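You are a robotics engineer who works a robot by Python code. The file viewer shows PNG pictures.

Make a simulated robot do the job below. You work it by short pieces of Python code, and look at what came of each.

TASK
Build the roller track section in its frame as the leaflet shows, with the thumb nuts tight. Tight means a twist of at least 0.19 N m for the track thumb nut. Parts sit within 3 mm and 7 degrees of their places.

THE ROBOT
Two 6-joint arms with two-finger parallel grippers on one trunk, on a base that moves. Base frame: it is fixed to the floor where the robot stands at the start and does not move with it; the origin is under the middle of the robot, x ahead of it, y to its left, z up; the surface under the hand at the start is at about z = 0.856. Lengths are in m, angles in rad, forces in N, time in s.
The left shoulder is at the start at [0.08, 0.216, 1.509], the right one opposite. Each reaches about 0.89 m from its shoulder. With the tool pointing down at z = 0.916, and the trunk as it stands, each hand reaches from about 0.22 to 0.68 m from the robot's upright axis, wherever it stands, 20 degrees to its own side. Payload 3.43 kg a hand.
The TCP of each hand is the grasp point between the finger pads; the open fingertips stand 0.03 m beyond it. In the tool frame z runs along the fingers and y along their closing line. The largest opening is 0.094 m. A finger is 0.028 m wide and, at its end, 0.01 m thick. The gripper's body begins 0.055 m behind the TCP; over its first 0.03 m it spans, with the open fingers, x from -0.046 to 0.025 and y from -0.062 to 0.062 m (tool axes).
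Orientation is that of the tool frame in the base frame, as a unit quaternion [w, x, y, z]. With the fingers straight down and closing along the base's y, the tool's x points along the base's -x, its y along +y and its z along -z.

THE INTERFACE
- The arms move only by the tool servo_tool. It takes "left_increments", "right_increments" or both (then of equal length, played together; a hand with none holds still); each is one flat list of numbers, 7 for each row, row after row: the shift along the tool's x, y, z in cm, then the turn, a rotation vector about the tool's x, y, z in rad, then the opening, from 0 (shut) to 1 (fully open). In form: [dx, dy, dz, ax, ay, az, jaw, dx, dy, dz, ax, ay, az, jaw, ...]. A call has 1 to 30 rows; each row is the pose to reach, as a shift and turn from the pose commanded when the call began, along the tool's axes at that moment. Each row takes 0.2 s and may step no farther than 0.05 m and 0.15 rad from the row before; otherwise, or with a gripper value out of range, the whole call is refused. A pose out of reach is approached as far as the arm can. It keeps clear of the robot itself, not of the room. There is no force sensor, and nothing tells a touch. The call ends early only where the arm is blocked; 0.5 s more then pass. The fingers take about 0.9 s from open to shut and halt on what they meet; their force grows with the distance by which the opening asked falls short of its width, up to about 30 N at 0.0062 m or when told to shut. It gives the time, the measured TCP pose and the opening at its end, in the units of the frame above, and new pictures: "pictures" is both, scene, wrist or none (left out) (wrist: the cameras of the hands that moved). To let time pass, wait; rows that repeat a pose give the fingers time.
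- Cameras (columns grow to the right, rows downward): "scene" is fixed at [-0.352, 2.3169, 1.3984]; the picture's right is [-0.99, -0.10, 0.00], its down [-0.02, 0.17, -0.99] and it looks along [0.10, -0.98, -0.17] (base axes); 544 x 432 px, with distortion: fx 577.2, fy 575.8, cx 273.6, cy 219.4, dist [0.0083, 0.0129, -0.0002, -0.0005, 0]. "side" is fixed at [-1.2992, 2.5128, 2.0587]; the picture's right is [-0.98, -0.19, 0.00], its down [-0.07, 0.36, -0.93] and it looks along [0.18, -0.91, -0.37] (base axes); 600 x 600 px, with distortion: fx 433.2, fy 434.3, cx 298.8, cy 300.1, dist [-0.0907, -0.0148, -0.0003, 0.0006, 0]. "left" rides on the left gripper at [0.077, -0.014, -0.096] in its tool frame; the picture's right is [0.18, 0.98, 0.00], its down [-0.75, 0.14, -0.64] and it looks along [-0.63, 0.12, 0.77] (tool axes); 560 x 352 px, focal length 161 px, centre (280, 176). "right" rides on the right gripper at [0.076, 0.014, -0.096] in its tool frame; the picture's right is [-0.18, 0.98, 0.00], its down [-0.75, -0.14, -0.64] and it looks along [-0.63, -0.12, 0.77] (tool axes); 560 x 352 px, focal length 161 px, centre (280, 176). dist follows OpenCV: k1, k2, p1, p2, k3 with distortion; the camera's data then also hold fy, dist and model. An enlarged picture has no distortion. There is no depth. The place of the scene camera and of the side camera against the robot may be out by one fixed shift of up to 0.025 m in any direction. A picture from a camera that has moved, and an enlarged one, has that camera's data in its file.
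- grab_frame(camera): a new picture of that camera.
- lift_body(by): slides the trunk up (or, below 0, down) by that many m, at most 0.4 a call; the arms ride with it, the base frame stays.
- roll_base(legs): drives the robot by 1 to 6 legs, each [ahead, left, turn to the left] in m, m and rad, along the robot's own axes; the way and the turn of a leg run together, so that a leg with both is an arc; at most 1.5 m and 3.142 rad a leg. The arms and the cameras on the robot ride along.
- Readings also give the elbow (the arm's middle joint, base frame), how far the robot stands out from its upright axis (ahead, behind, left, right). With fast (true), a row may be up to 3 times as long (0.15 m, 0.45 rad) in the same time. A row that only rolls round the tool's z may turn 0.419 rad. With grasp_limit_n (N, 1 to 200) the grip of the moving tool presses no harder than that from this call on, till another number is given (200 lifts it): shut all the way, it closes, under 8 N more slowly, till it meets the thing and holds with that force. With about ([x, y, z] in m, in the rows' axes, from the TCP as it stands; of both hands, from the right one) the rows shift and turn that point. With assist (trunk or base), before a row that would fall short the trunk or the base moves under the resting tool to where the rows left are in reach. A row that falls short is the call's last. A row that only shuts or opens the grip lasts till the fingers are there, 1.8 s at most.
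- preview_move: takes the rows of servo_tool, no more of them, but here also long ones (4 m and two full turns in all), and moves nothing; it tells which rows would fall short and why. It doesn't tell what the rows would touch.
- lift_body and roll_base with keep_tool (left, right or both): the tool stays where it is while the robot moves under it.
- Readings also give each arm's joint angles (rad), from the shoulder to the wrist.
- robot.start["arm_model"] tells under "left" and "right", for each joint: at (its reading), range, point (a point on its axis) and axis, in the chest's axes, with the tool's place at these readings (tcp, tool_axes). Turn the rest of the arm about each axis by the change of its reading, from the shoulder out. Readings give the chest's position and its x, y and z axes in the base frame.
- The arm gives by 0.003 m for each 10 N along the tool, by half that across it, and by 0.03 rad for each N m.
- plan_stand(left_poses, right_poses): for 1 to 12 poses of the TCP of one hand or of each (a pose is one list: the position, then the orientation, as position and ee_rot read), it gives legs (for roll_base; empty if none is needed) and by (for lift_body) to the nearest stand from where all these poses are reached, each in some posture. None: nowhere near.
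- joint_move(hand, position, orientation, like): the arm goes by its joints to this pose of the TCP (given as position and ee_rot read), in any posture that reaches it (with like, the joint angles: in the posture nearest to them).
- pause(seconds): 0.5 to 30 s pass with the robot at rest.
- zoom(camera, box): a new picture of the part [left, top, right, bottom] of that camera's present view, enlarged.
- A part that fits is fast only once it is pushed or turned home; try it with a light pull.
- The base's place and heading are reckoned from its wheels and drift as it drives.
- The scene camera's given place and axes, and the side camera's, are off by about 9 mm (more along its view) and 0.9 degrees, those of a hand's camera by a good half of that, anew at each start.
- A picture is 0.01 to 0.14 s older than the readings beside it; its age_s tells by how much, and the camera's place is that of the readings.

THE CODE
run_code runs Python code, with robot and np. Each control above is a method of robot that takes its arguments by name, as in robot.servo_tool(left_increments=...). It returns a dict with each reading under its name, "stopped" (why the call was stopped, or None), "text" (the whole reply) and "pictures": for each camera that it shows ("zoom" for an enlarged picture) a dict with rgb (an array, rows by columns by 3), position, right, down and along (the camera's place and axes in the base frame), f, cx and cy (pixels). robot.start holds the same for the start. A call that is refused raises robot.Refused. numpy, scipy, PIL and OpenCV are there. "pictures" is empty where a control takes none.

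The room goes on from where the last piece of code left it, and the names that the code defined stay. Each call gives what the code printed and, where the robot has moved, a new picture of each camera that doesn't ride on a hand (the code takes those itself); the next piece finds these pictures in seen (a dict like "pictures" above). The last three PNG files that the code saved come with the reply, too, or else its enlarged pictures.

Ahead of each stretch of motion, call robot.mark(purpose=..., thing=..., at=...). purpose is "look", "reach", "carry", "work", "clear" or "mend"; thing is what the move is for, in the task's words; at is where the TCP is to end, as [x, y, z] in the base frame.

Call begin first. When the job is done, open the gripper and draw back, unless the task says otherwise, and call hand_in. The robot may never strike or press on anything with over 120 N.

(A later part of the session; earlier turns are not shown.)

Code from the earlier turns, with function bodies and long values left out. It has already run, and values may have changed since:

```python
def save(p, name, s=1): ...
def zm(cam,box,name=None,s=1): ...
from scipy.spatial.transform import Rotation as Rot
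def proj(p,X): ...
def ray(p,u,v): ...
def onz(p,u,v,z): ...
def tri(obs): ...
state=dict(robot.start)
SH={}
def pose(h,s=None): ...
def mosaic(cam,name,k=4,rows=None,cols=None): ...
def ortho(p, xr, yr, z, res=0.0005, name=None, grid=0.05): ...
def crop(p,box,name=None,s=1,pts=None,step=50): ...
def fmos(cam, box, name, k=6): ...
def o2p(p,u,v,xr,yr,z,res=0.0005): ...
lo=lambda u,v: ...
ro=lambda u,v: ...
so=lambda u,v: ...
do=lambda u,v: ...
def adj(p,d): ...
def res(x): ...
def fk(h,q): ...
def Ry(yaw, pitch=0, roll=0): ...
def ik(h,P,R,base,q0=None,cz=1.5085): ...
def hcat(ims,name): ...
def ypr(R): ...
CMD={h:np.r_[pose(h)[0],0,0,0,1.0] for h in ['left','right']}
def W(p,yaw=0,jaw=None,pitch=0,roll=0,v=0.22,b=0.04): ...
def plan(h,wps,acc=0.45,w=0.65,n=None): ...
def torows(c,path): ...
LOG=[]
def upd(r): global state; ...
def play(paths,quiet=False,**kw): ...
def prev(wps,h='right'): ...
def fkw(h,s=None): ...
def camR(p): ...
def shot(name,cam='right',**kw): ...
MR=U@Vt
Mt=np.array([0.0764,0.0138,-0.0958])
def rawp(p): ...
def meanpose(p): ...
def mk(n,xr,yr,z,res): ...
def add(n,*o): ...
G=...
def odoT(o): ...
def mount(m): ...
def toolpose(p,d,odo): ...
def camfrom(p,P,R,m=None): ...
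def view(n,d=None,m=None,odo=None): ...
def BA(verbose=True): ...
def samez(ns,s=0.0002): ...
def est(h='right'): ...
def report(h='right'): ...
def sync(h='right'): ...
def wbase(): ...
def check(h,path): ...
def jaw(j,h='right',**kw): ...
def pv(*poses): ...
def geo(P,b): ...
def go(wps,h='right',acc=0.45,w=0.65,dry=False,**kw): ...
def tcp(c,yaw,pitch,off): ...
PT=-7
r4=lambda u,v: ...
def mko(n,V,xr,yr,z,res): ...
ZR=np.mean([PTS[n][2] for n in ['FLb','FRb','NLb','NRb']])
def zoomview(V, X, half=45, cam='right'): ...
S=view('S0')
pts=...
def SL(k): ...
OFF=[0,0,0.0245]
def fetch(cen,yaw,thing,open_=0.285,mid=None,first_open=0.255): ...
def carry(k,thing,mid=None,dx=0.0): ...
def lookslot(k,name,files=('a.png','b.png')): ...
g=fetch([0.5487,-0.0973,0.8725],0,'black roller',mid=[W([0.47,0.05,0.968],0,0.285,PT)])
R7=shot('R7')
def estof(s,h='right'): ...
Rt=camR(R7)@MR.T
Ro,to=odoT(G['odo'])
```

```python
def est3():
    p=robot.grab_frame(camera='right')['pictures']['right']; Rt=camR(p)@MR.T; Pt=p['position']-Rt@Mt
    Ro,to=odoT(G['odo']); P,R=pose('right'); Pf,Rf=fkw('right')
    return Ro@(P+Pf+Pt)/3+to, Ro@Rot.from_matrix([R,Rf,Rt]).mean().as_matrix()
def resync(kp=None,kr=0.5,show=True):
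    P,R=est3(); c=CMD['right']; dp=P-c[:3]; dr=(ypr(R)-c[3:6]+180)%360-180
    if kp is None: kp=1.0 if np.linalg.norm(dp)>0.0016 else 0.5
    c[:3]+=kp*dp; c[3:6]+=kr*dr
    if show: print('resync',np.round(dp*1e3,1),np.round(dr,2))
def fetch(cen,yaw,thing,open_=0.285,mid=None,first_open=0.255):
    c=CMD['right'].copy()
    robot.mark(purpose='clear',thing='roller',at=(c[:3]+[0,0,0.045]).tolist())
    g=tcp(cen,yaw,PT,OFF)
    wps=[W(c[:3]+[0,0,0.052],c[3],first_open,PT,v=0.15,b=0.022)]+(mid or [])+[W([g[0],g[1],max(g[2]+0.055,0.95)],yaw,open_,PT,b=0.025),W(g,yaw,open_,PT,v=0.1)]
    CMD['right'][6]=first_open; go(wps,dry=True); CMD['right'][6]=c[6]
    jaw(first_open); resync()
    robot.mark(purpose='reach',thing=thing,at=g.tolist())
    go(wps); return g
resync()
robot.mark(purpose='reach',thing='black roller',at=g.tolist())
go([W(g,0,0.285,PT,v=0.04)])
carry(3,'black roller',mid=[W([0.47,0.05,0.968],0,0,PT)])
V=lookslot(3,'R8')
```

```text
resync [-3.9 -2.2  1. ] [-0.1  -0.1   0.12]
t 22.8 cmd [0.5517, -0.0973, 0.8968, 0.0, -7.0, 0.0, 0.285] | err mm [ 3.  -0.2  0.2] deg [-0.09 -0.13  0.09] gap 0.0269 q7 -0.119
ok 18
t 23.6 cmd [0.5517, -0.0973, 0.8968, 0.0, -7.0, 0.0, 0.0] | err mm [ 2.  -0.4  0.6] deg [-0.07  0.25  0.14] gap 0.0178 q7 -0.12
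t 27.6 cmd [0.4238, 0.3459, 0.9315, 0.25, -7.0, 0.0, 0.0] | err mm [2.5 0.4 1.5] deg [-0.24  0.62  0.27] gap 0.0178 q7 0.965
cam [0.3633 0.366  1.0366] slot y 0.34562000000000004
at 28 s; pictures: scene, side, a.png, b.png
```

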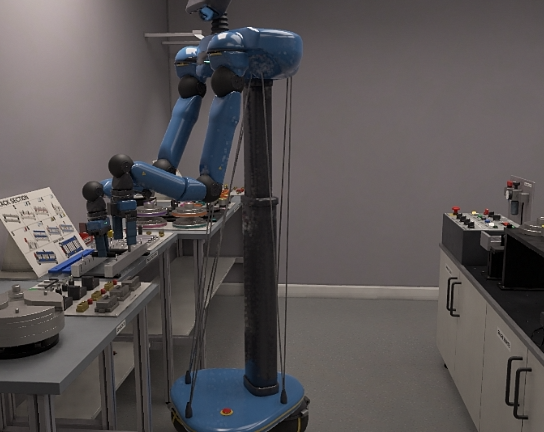

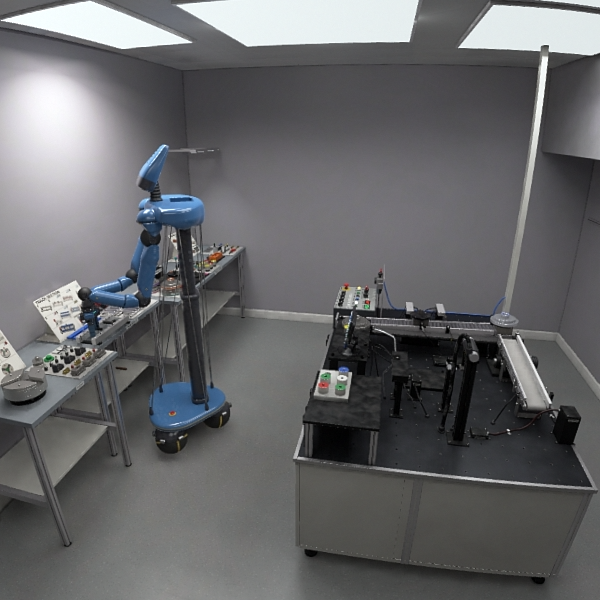

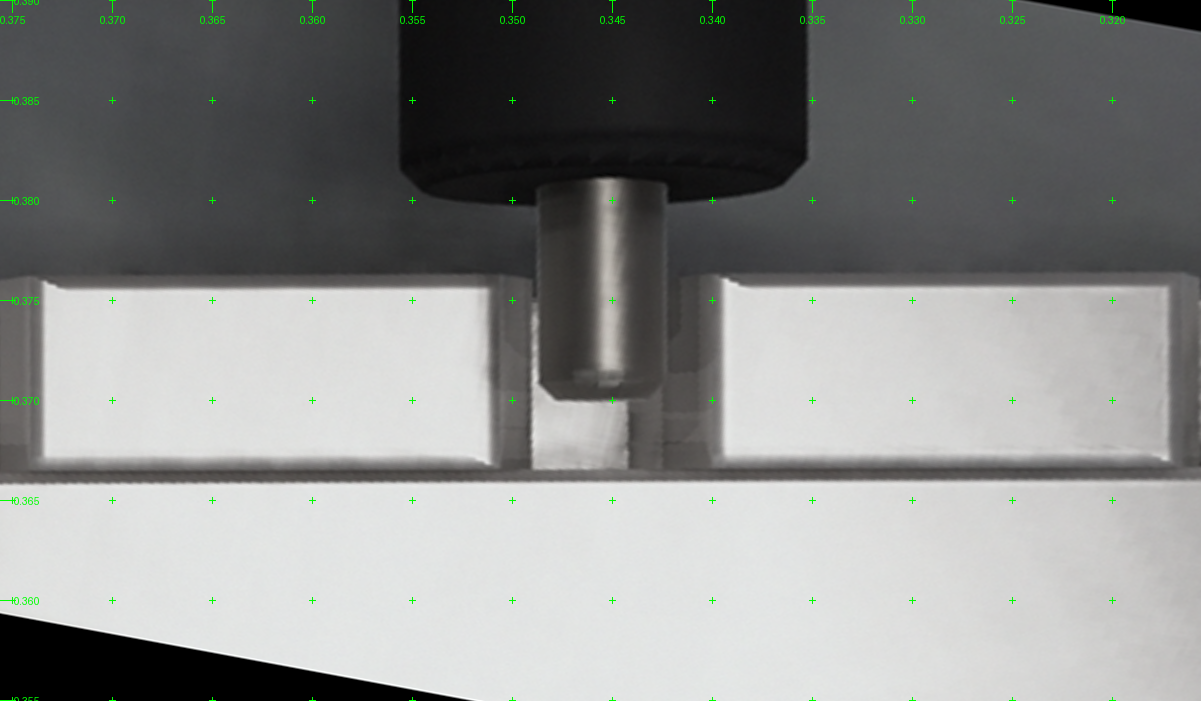

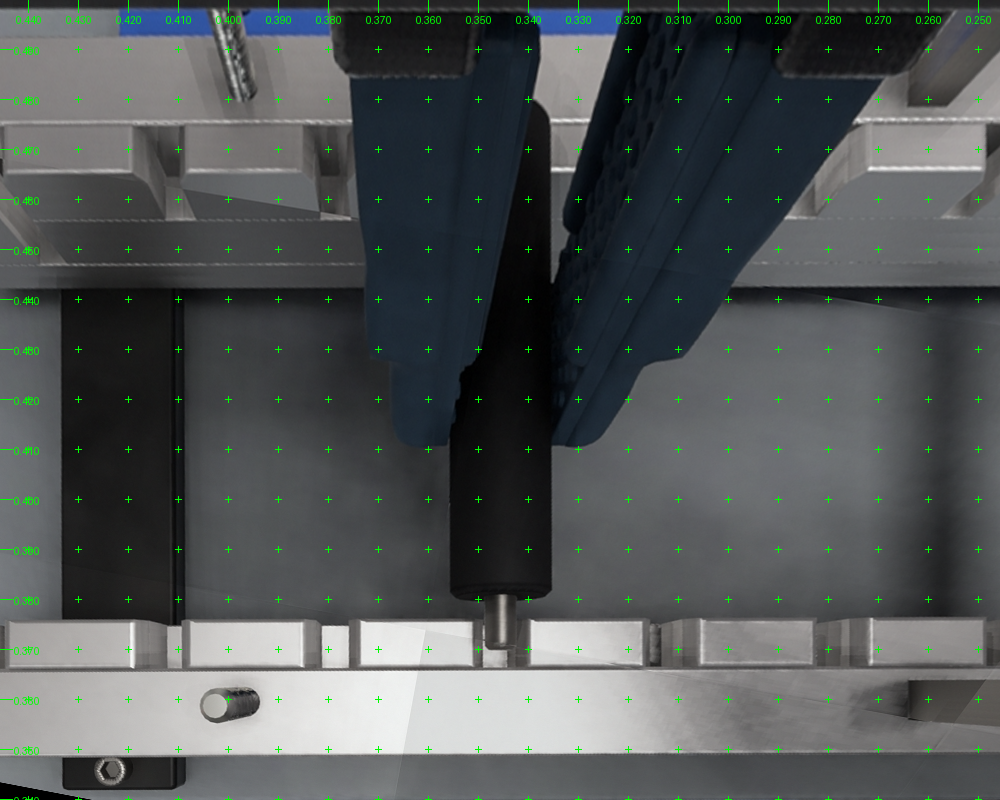

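```python
def lower(dx,dy,dz,thing,dyaw=0):
    c=CMD['right'].copy(); d=np.array([dx,dy,0])/1e3; e=c[:3]+d+[0,0,-dz/1e3]
    robot.mark(purpose='carry',thing=thing,at=e.tolist())
    go([W(c[:3]+d+[0,0,-0.002],c[3]+dyaw,0,PT,v=0.03,b=0.0015),W(e,c[3]+dyaw,0,PT,v=0.035)])
lower(-1.9,-1.3,18.6,'black roller')
V=lookslot(3,'R9')
p=zm('scene',[70,230,130,278],'c.png',2)
```

```text
t 28.8 cmd [0.4219, 0.3446, 0.9129, 0.25, -7.0, 0.0, 0.0] | err mm [3.1 1.6 9.6] deg [-0.25  1.25  0.12] gap 0.0179 q7 0.967
cam [0.3607 0.3657 1.0255] slot y 0.34562000000000004
at 29 s; pictures: scene, side, a.png, b.png, c.png
```

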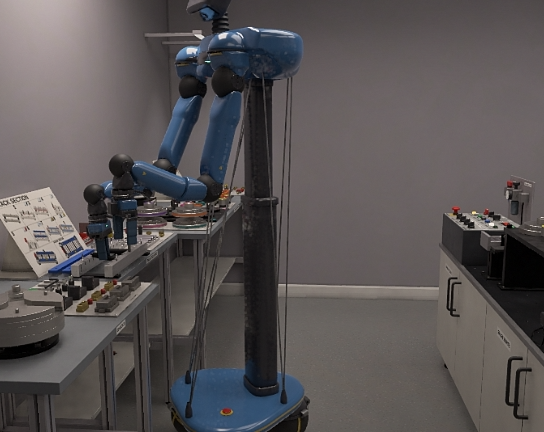

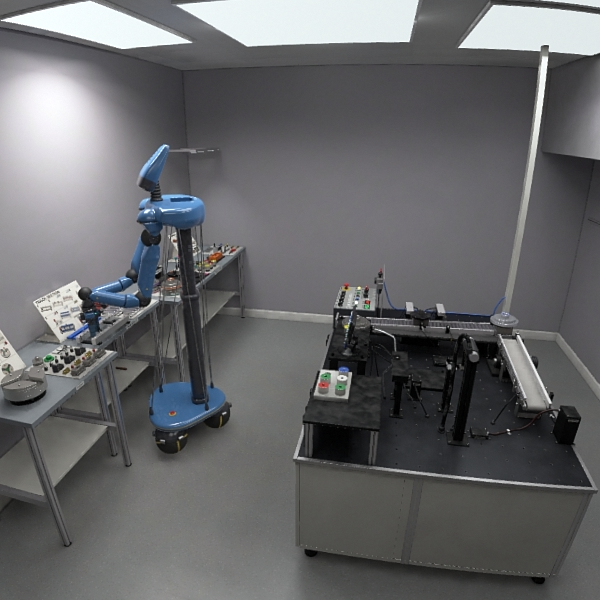

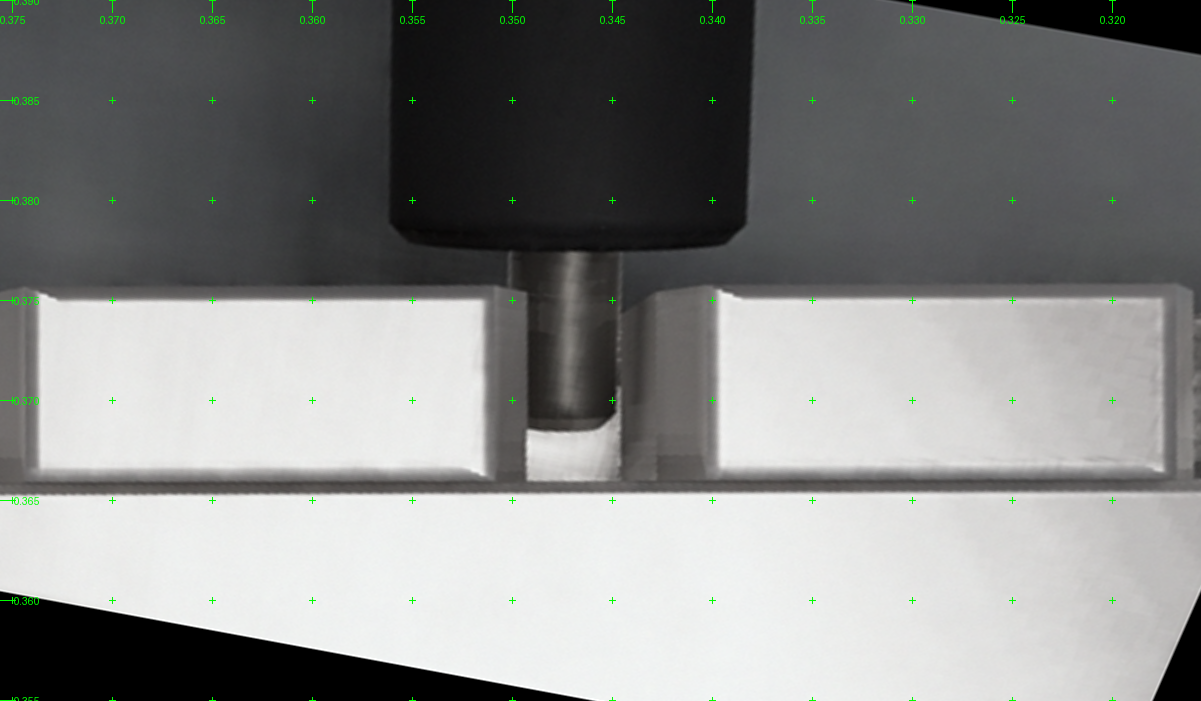

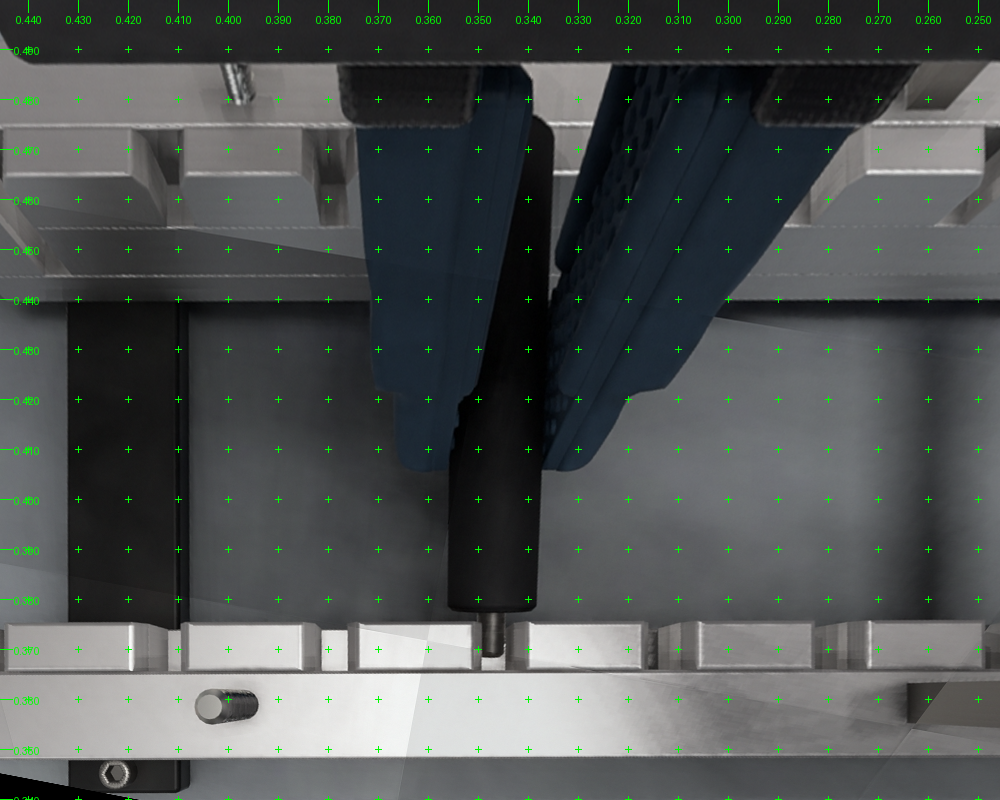

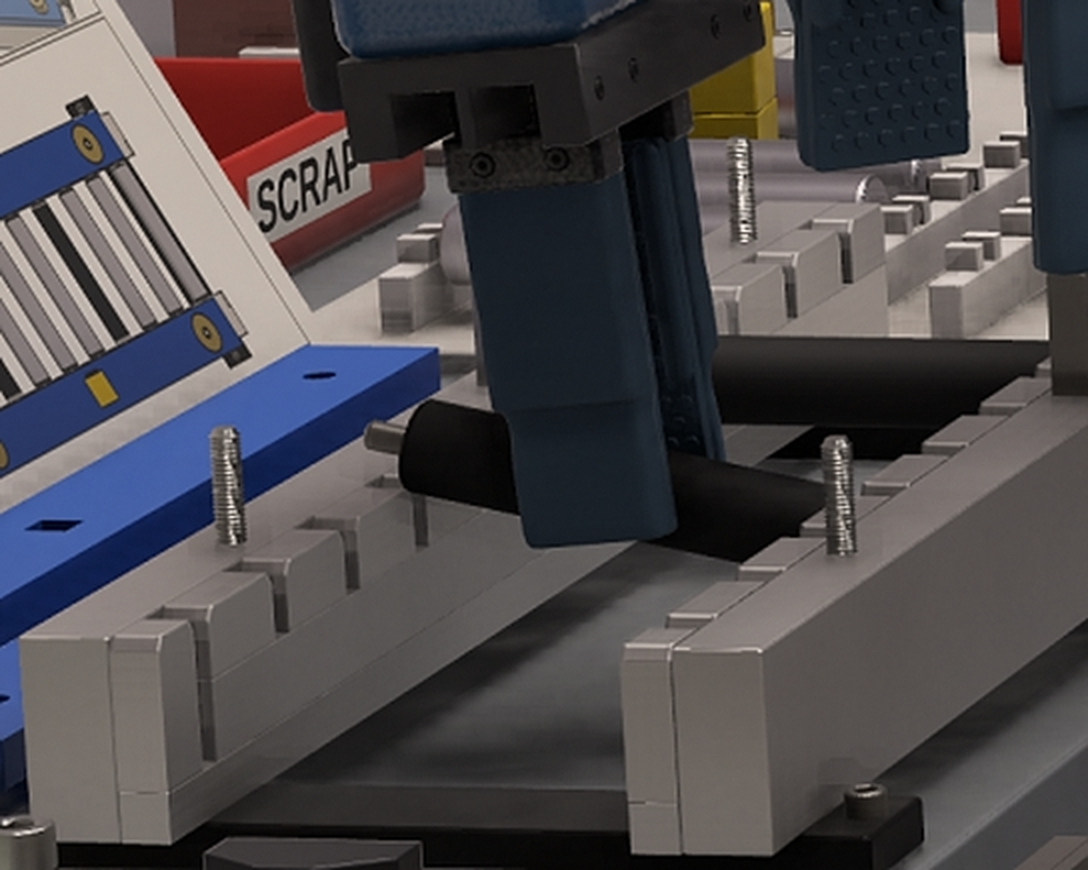

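```python
c=CMD['right'].copy(); e=c[:3]+[-0.0022,0,0.0095]
robot.mark(purpose='mend',thing='black roller',at=e.tolist())
go([W(c[:3]+[0,0,0.008],c[3],0,PT,v=0.03,b=0.001),W(e,c[3],0,PT,v=0.015)])
V=lookslot(3,'R10')
p=zm('scene',[80,245,120,277],'c.png',2)
```

```text
t 29.8 cmd [0.4197, 0.3446, 0.9224, 0.25, -7.0, 0.0, 0.0] | err mm [ 3.9  1.5 -0.2] deg [ 0.03  0.43 -0.2 ] gap 0.0177 q7 0.963
cam [0.3606 0.3656 1.026 ] slot y 0.34562000000000004
at 30 s; pictures: scene, side, a.png, b.png, c.png
```

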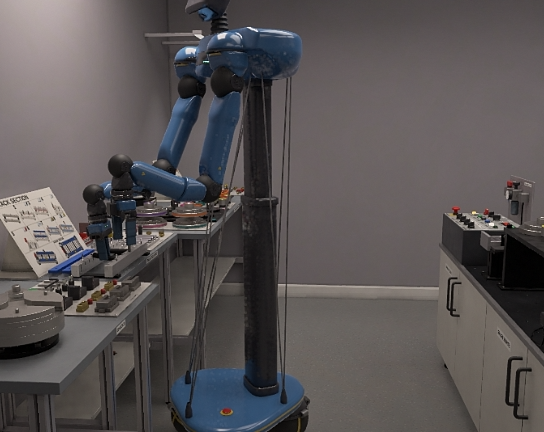

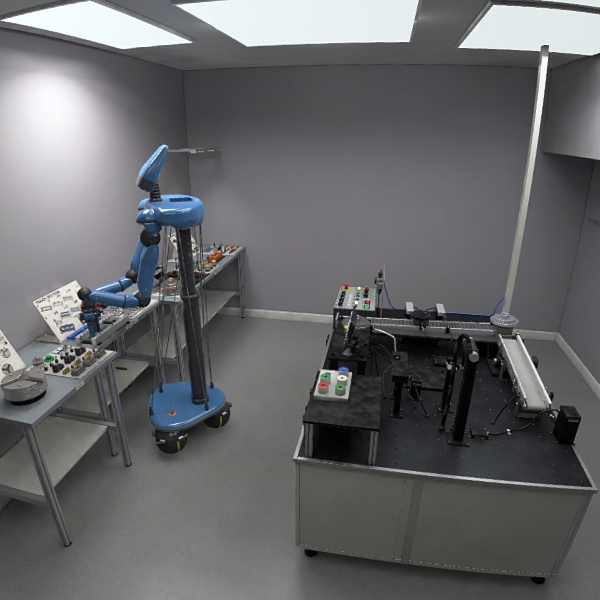

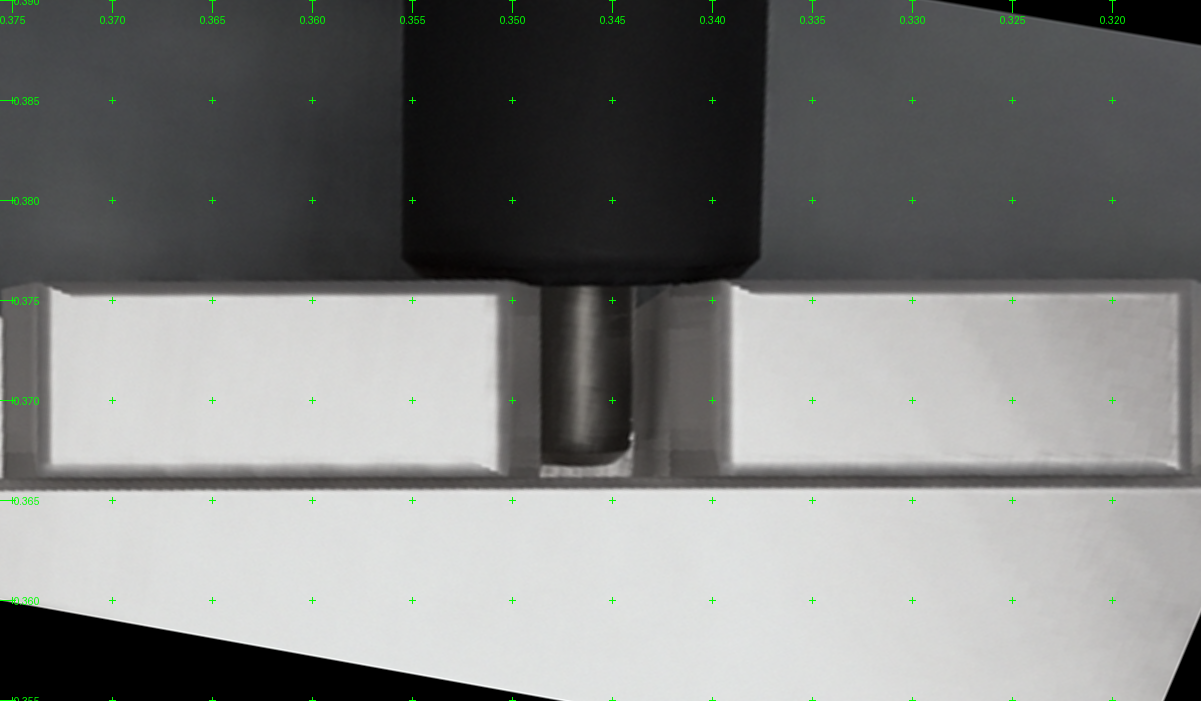

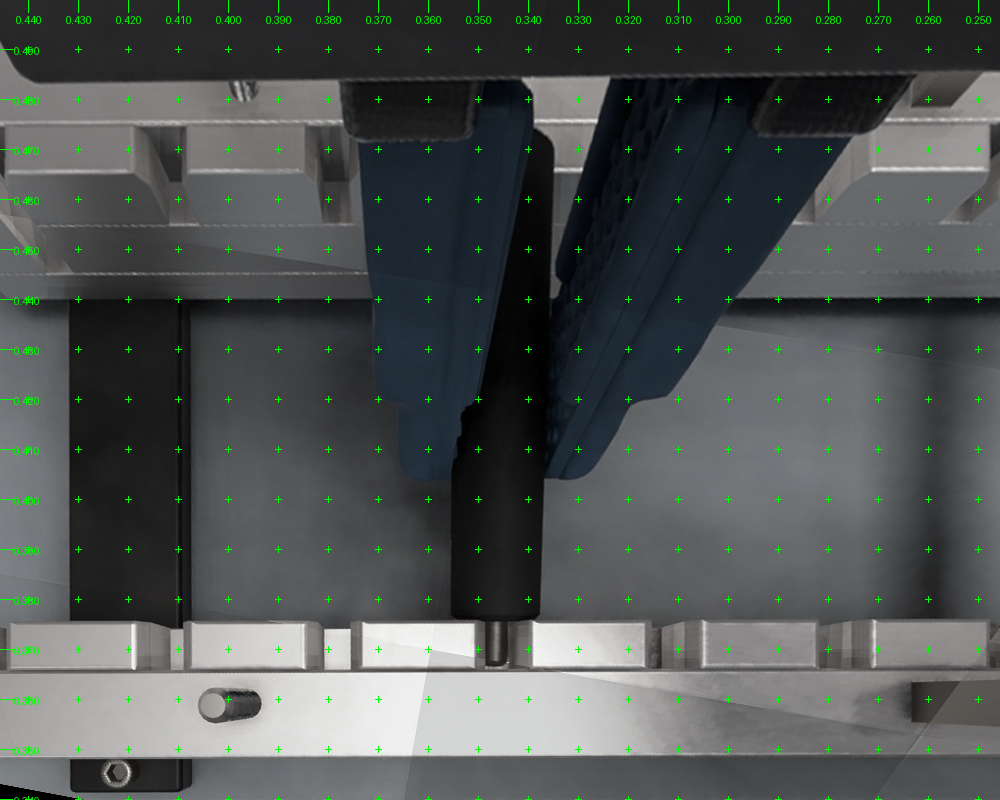

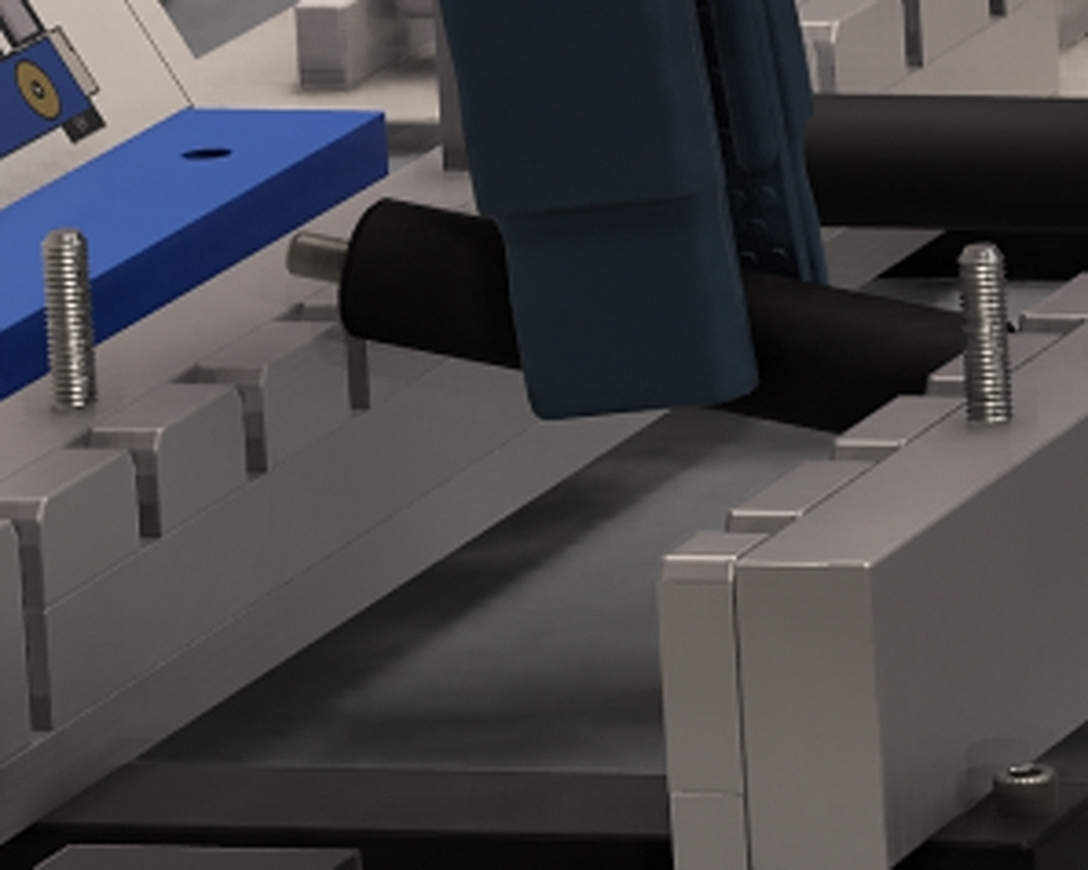

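```python
c=CMD['right'].copy(); e=c[:3]+[0,0,-0.0115]
robot.mark(purpose='mend',thing='black roller',at=e.tolist())
go([W(e,c[3],0,PT,v=0.025)])
V=lookslot(3,'R11')
p=zm('scene',[80,245,120,277],'c.png',2)
```

```text
t 30.8 cmd [0.4197, 0.3446, 0.9109, 0.25, -7.0, 0.0, 0.0] | err mm [4.3 0.6 5.2] deg [ 0.06 -0.63 -0.01] gap 0.018 q7 0.951
cam [0.363  0.365  1.0215] slot y 0.34562000000000004
at 31 s; pictures: scene, side, a.png, b.png, c.png
```

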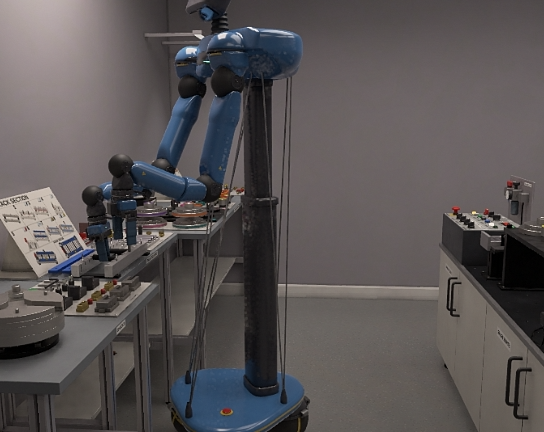

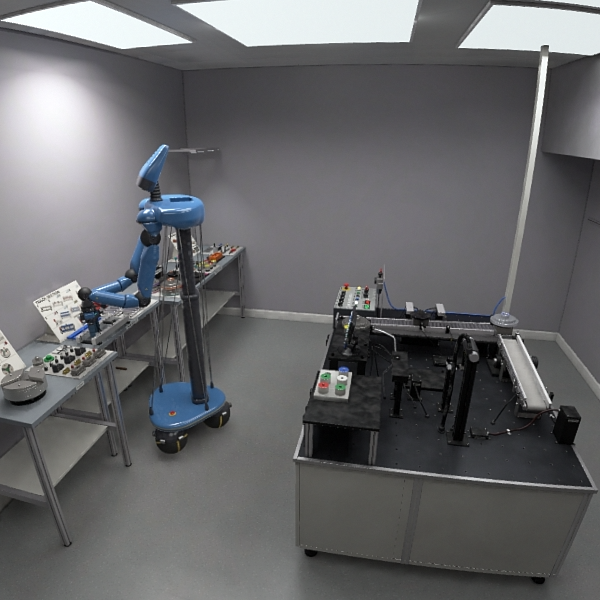

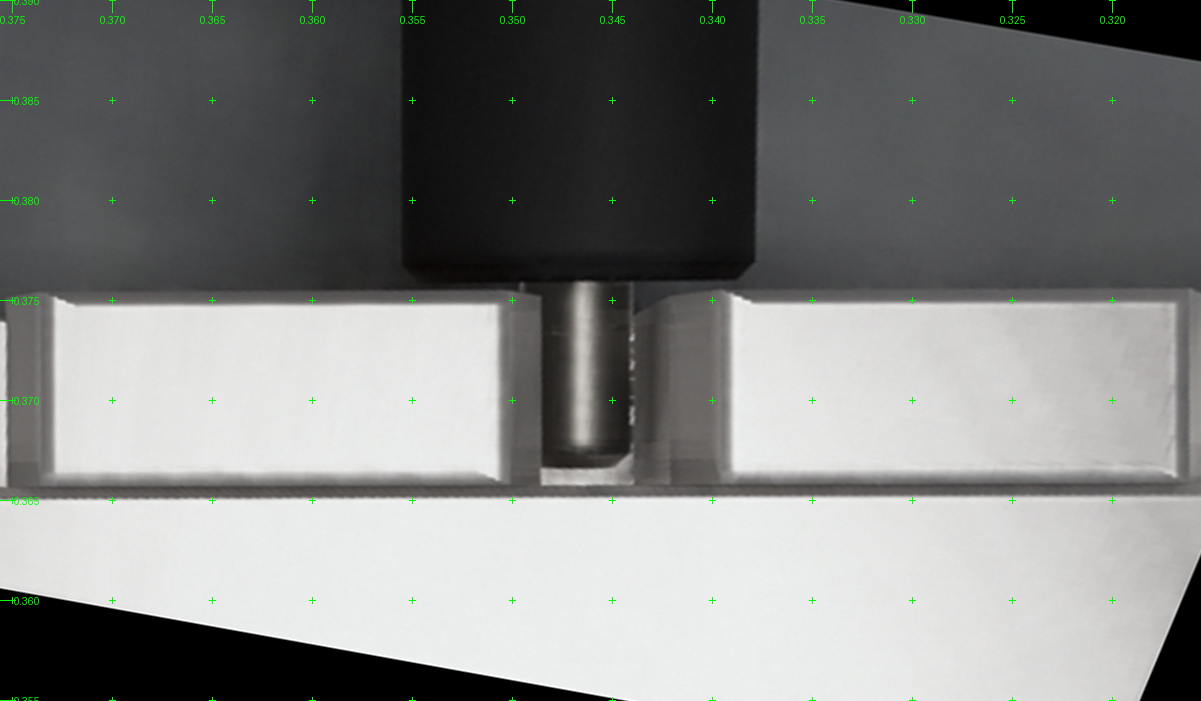

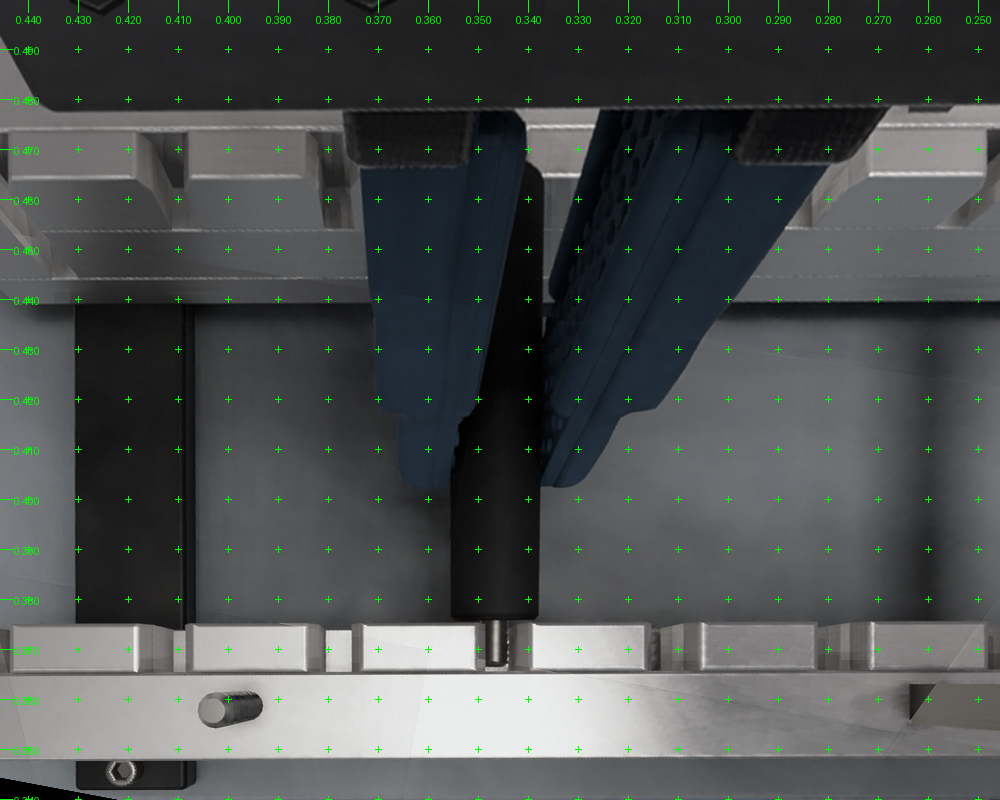

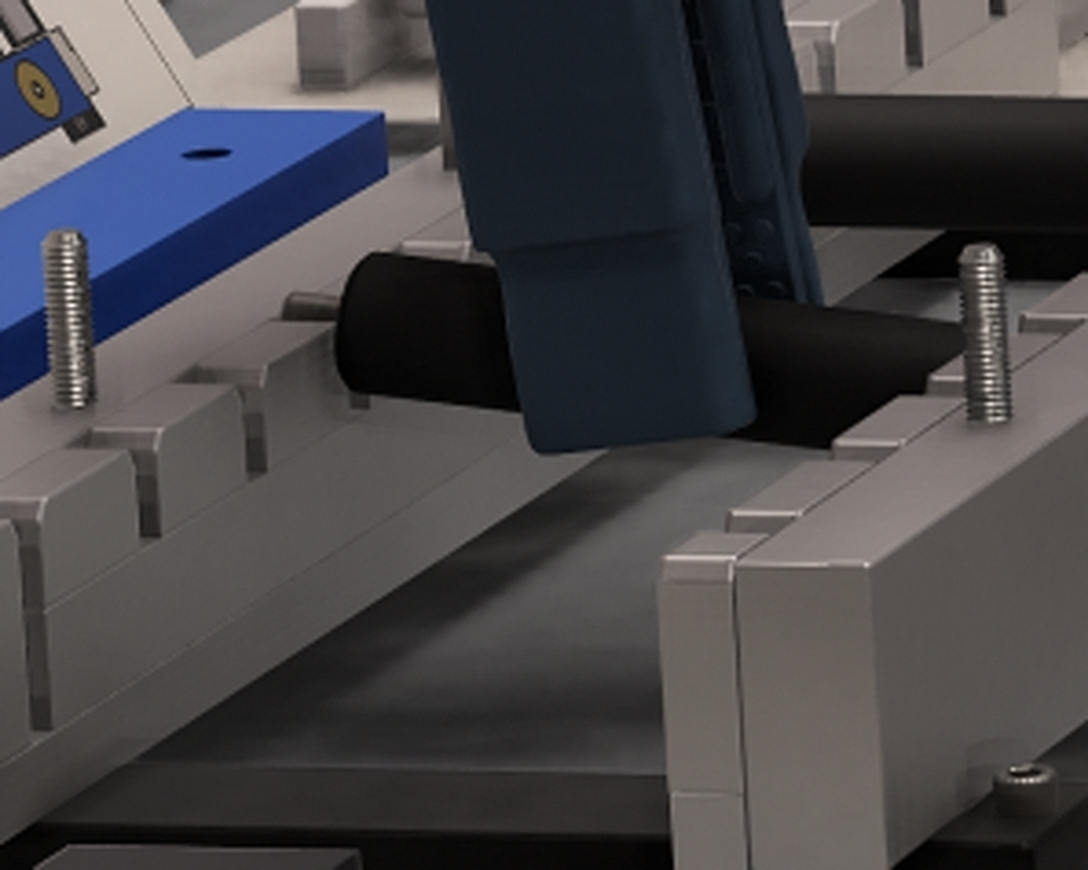

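```python
c=CMD['right'].copy(); e=c[:3]+[-0.0012,0,0]
robot.mark(purpose='mend',thing='black roller',at=e.tolist())
go([W(e,c[3],0,PT,v=0.002)],grasp_limit_n=9)
V=lookslot(3,'R12')
p=zm('scene',[80,245,120,277],'c.png',2)
```

```text
t 31.7 cmd [0.4185, 0.3446, 0.9109, 0.25, -7.0, 0.0, 0.0] | err mm [4.7 0.1 1.3] deg [-0.11  0.05  0.2 ] gap 0.0183 q7 0.958
cam [0.3606 0.3646 1.0167] slot y 0.34562000000000004
at 32 s; pictures: scene, side, a.png, b.png, c.png
```

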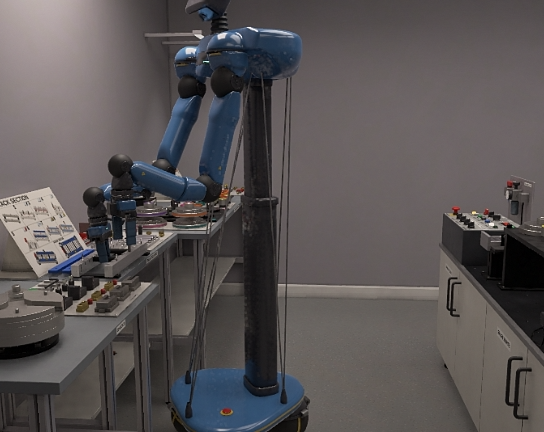

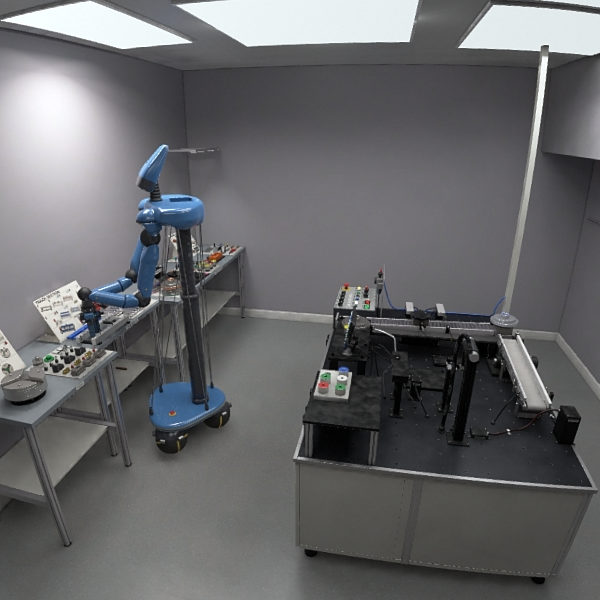

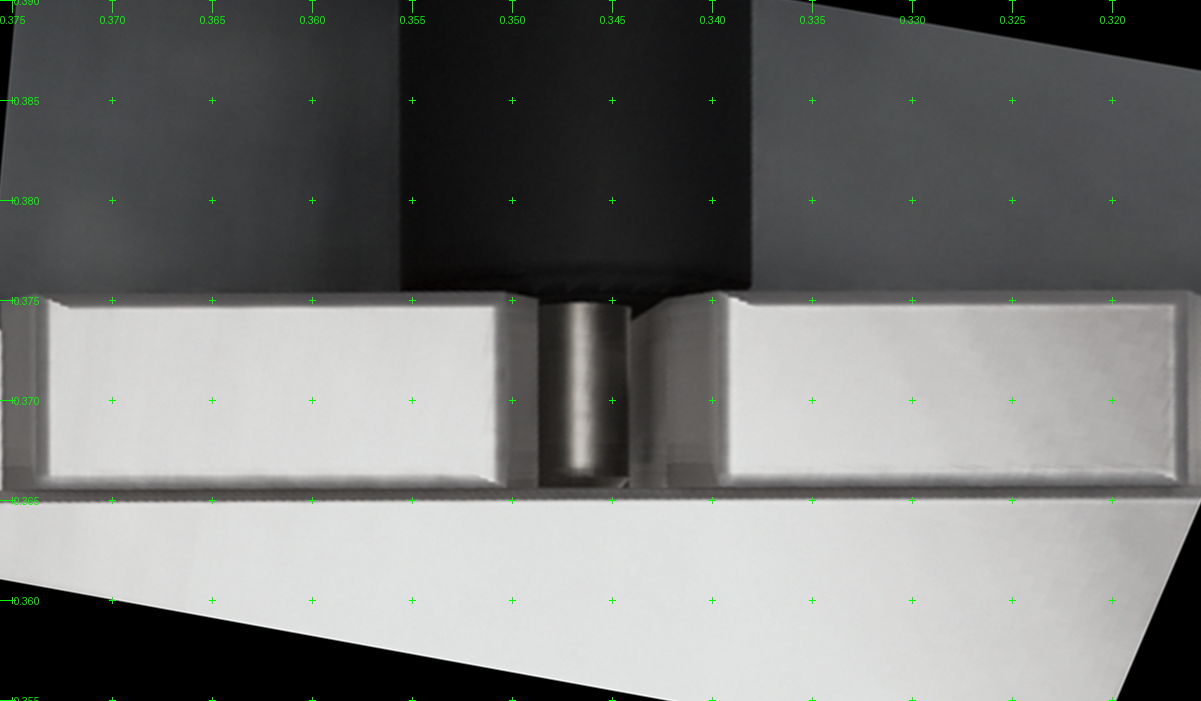

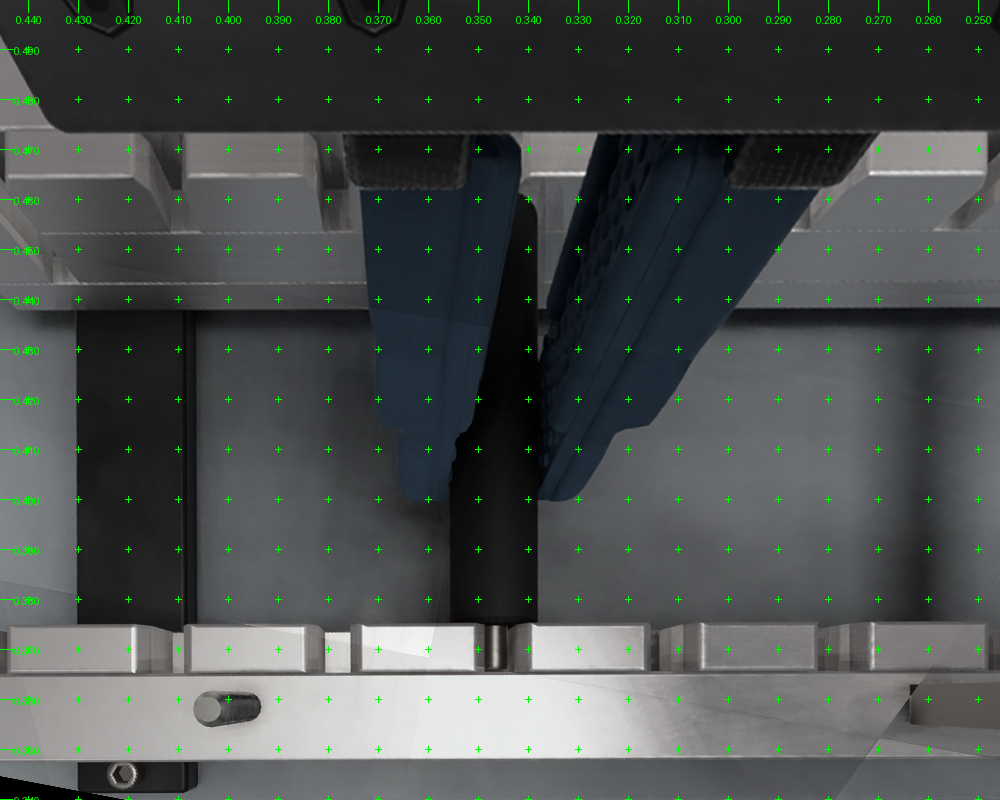

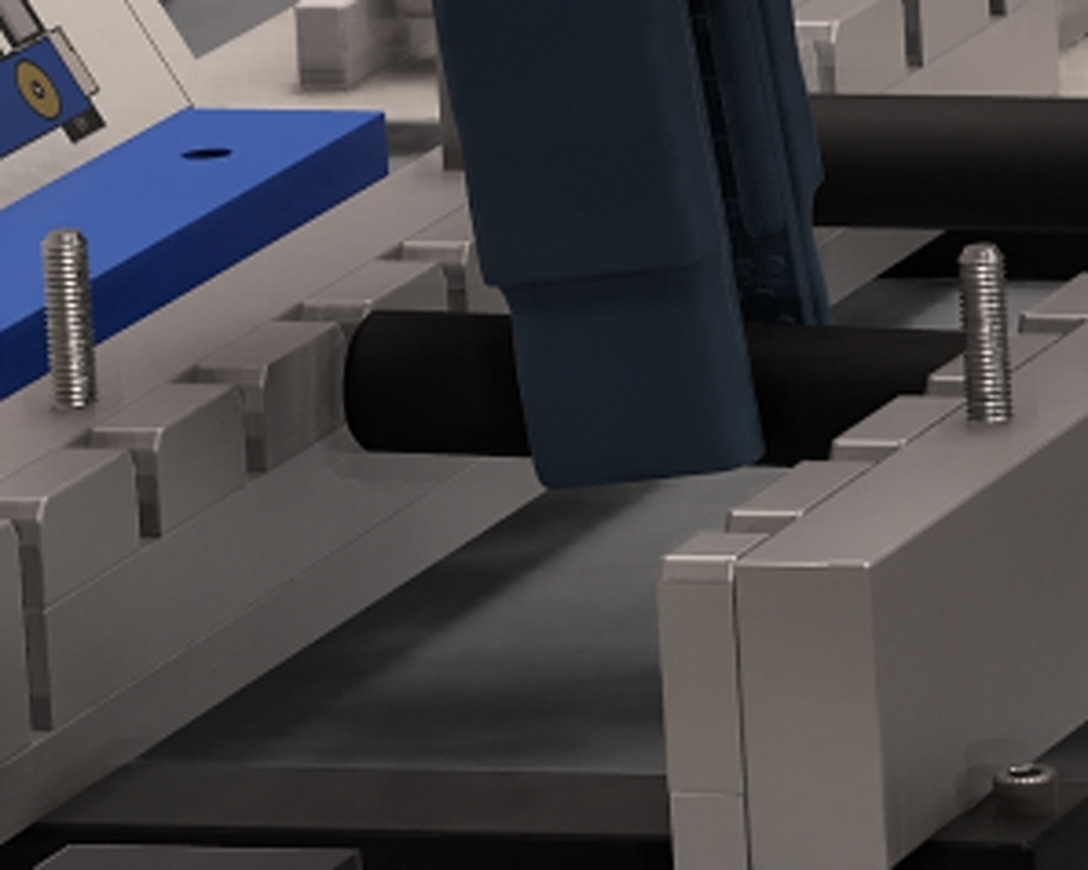

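```python
def fetch(cen,yaw,thing,open_=0.285,mid=None,first_open=0.25):
    c=CMD['right'].copy()
    robot.mark(purpose='clear',thing='roller',at=(c[:3]+[0,0,0.045]).tolist())
    jaw(first_open); resync(kp=0.7,kr=0.3); c=CMD['right'].copy()
    g=tcp(cen,yaw,PT,OFF)
    wps=[W([c[0],c[1],0.965],c[3],first_open,PT,v=0.15,b=0.022)]+(mid or [])+[W([g[0],g[1],max(g[2]+0.055,0.95)],yaw,open_,PT,b=0.025),W(g+[0,0,0.012],yaw,open_,PT,v=0.1,b=0.005),W(g,yaw,open_,PT,v=0.035)]
    robot.mark(purpose='reach',thing=thing,at=g.tolist())
    go(wps); return g
def lookgrasp(cen,name='a.png'):
    p=shot('tmp',rows=[0,1],cols=[1,2]); V=view('tmp')
    ortho(V,[cen[0]-0.062,cen[0]+0.01],[cen[1]-0.05,cen[1]+0.05],cen[2],name=name,res=0.000125,grid=0.01)
    print('tcp',np.round(V['TP'][0]-CMD['right'][:3],4))
cen=[0.549,0.0138,0.8725]
g=fetch(cen,0,'silver roller',mid=[W([0.45,0.16,0.968],0,0.285,PT)])
lookgrasp(cen)
p=zm('scene',[70,230,130,278],'c.png',1.3)
```

```text
t 33.0 cmd [0.4185, 0.3446, 0.9109, 0.25, -7.0, 0.0, 0.25] | err mm [ 2.1 -0.3 -0.3] deg [-0.24  0.02 -0.15] gap 0.0233 q7 0.962
resync [ 2.4  0.1 -0.3] [-0.22  0.04 -0.15]
t 37.1 cmd [0.552, 0.0138, 0.8968, 0.0, -7.0, 0.0, 0.285] | err mm [2.4 0.8 0.4] deg [ 0.03  0.23 -0.07] gap 0.026 q7 0.157
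tcp [0.0022 0.0011 0.0001]
at 37 s; pictures: scene, side, a.png, c.png
```

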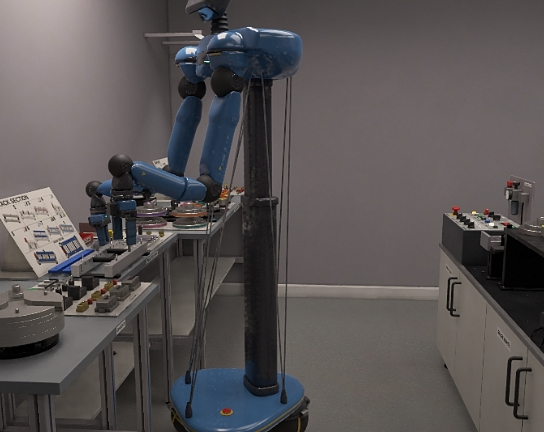

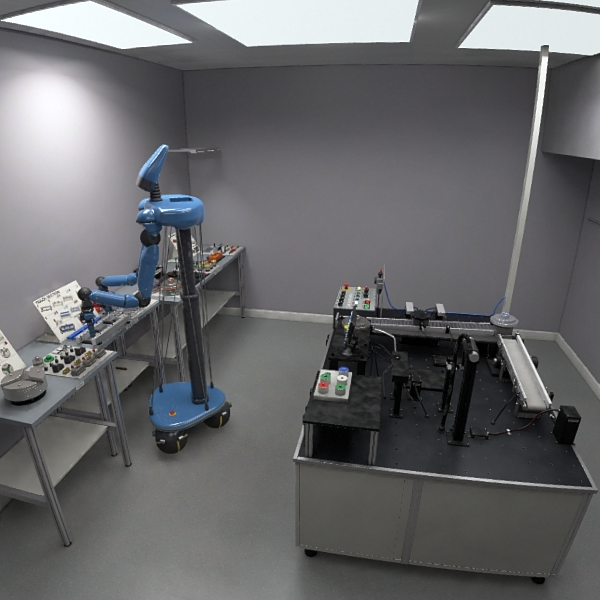

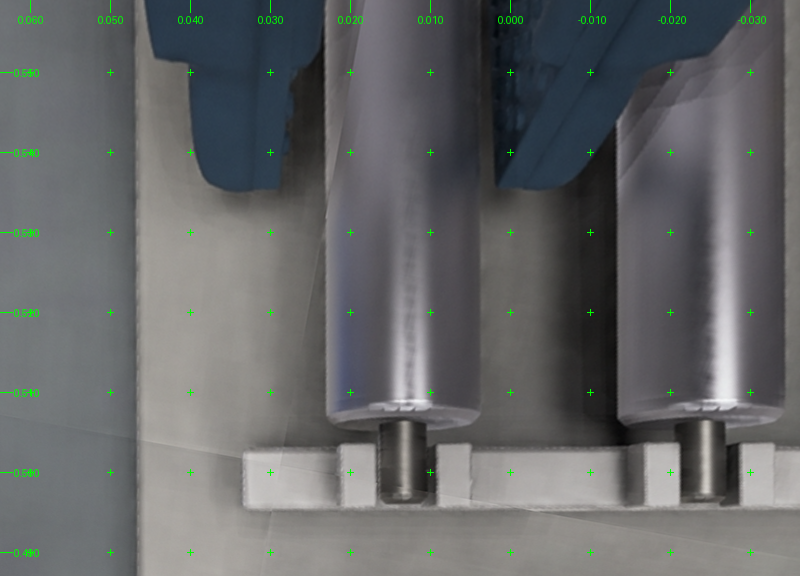

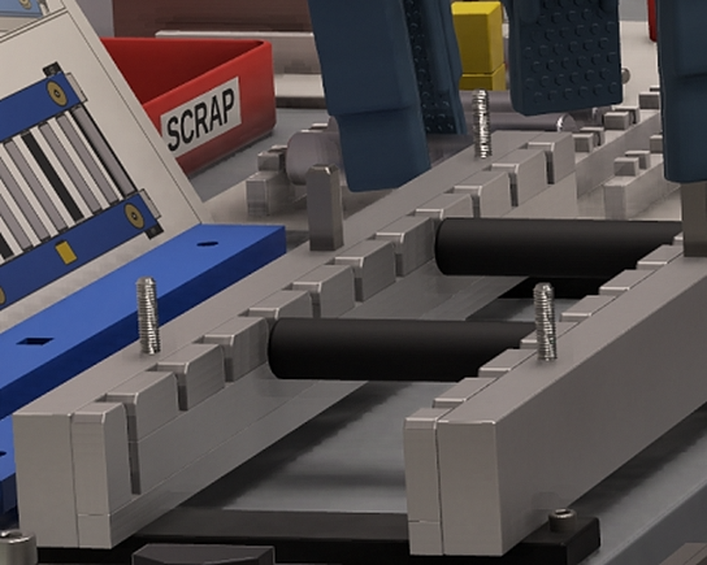

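```python
def close_on(d=(0,0,0),limit=14,dyaw=0,n=5,j=0):
    c=CMD['right'].copy(); d=np.array(d,float)
    if np.linalg.norm(d)<0.0007 and abs(dyaw)<0.5: return jaw(j,grasp_limit_n=limit)
    path=np.array([np.r_[c[:3]+d*min(1,(i+1)/2),c[3]+dyaw*min(1,(i+1)/2),c[4:6],j] for i in range(n)])
    return play({'right':path},grasp_limit_n=limit)
def carry(k,thing,mid=None,dx=0.0,dy=0.0,dz=0.0):
    c=CMD['right'].copy(); h=tcp([0.4191+dx,SL(k),0.9068+dz],0.2,PT,OFF)
    wps=[W(c[:3]+[0.002,0,0.058],c[3],0,PT,v=0.15,b=0.025)]+(mid or [])+[W(h+[0,0,0.037],0.2,0,PT,b=0.022),W(h+[0,0,0.008],0.2,0,PT,v=0.08,b=0.004),W(h,0.2,0,PT,v=0.025)]
    CMD['right'][6]=0; go(wps,dry=True); CMD['right'][6]=c[6]
    close_on([0,dy,0])
    robot.mark(purpose='carry',thing=thing,at=h.tolist())
    go(wps)
def look1(k,name='a.png'):
    p=shot('tmp',rows=[]) if False else None
    q=dict(robot.grab_frame(camera='right')['pictures']['right']); q.update(cam='right',tool=pose('right'),fk=fkw('right'),base=state['robot x, y, heading'],f=160.75)
    q['raw']={kk:np.array(q[kk]) for kk in ['position','right','down','along']}; SH['tmp']=q; V=view('tmp'); y=SL(k)
    Z=zoomview(V,[0.372,y,ZR])
    ortho(Z,[0.36,0.385],[y-0.02,y+0.02],ZR,name=name,res=0.00005,grid=0.005)
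    print('cam',np.round(V['position'],4),'tcp',np.round(V['TP'][0],4),np.round(ypr(V['TP'][1]),2),'slot y',round(y,4)); V['k']=k; return V
def corr(V,tip_v,wall_v,ax_u,slot_u,dz_hand=0.0):
    C=V['position']; zr=(V['TP'][0]+V['TP'][1]@OFF)[2]+dz_hand; s=(C[2]-zr)/(C[2]-ZR); y=SL(V['k'])
    xt=C[0]+(0.385-tip_v*5e-5-C[0])*s; ya=C[1]+(y+0.02-ax_u*5e-5-C[1])*s
    out=np.array([0.385-wall_v*5e-5+0.0005-xt,y+0.02-slot_u*5e-5-ya,zr-0.8893])*1e3; print('dx,dy,drop',np.round(out,2)); return out
resync(kp=1,kr=0.3)
carry(1,'silver roller',mid=[W([0.46,0.16,0.968],0,0,PT)],dx=0.0017,dy=-0.0015)
V=look1(1)
```

```text
resync [2.2 1.1 0.1] [ 0.04  0.26 -0.09]
ok 19
t 38.8 cmd [0.5541, 0.0134, 0.8969, 0.0114, -6.9228, -0.0262, 0.0] | err mm [-1.  -0.7 -0.2] deg [ 0.05  0.04 -0.1 ] gap 0.0181 q7 0.152
t 43.0 cmd [0.4238, 0.4136, 0.9311, 0.2, -7.0, 0.0, 0.0] | err mm [-1.3 -0.2  0.6] deg [-0.16  0.01 -0.13] gap 0.0181 q7 1.025
cam [0.3605 0.4336 1.0359] tcp [0.4226 0.4137 0.9316] [ 0.03 -6.96 -0.11] slot y 0.4136
at 43 s; pictures: scene, side, a.png
```

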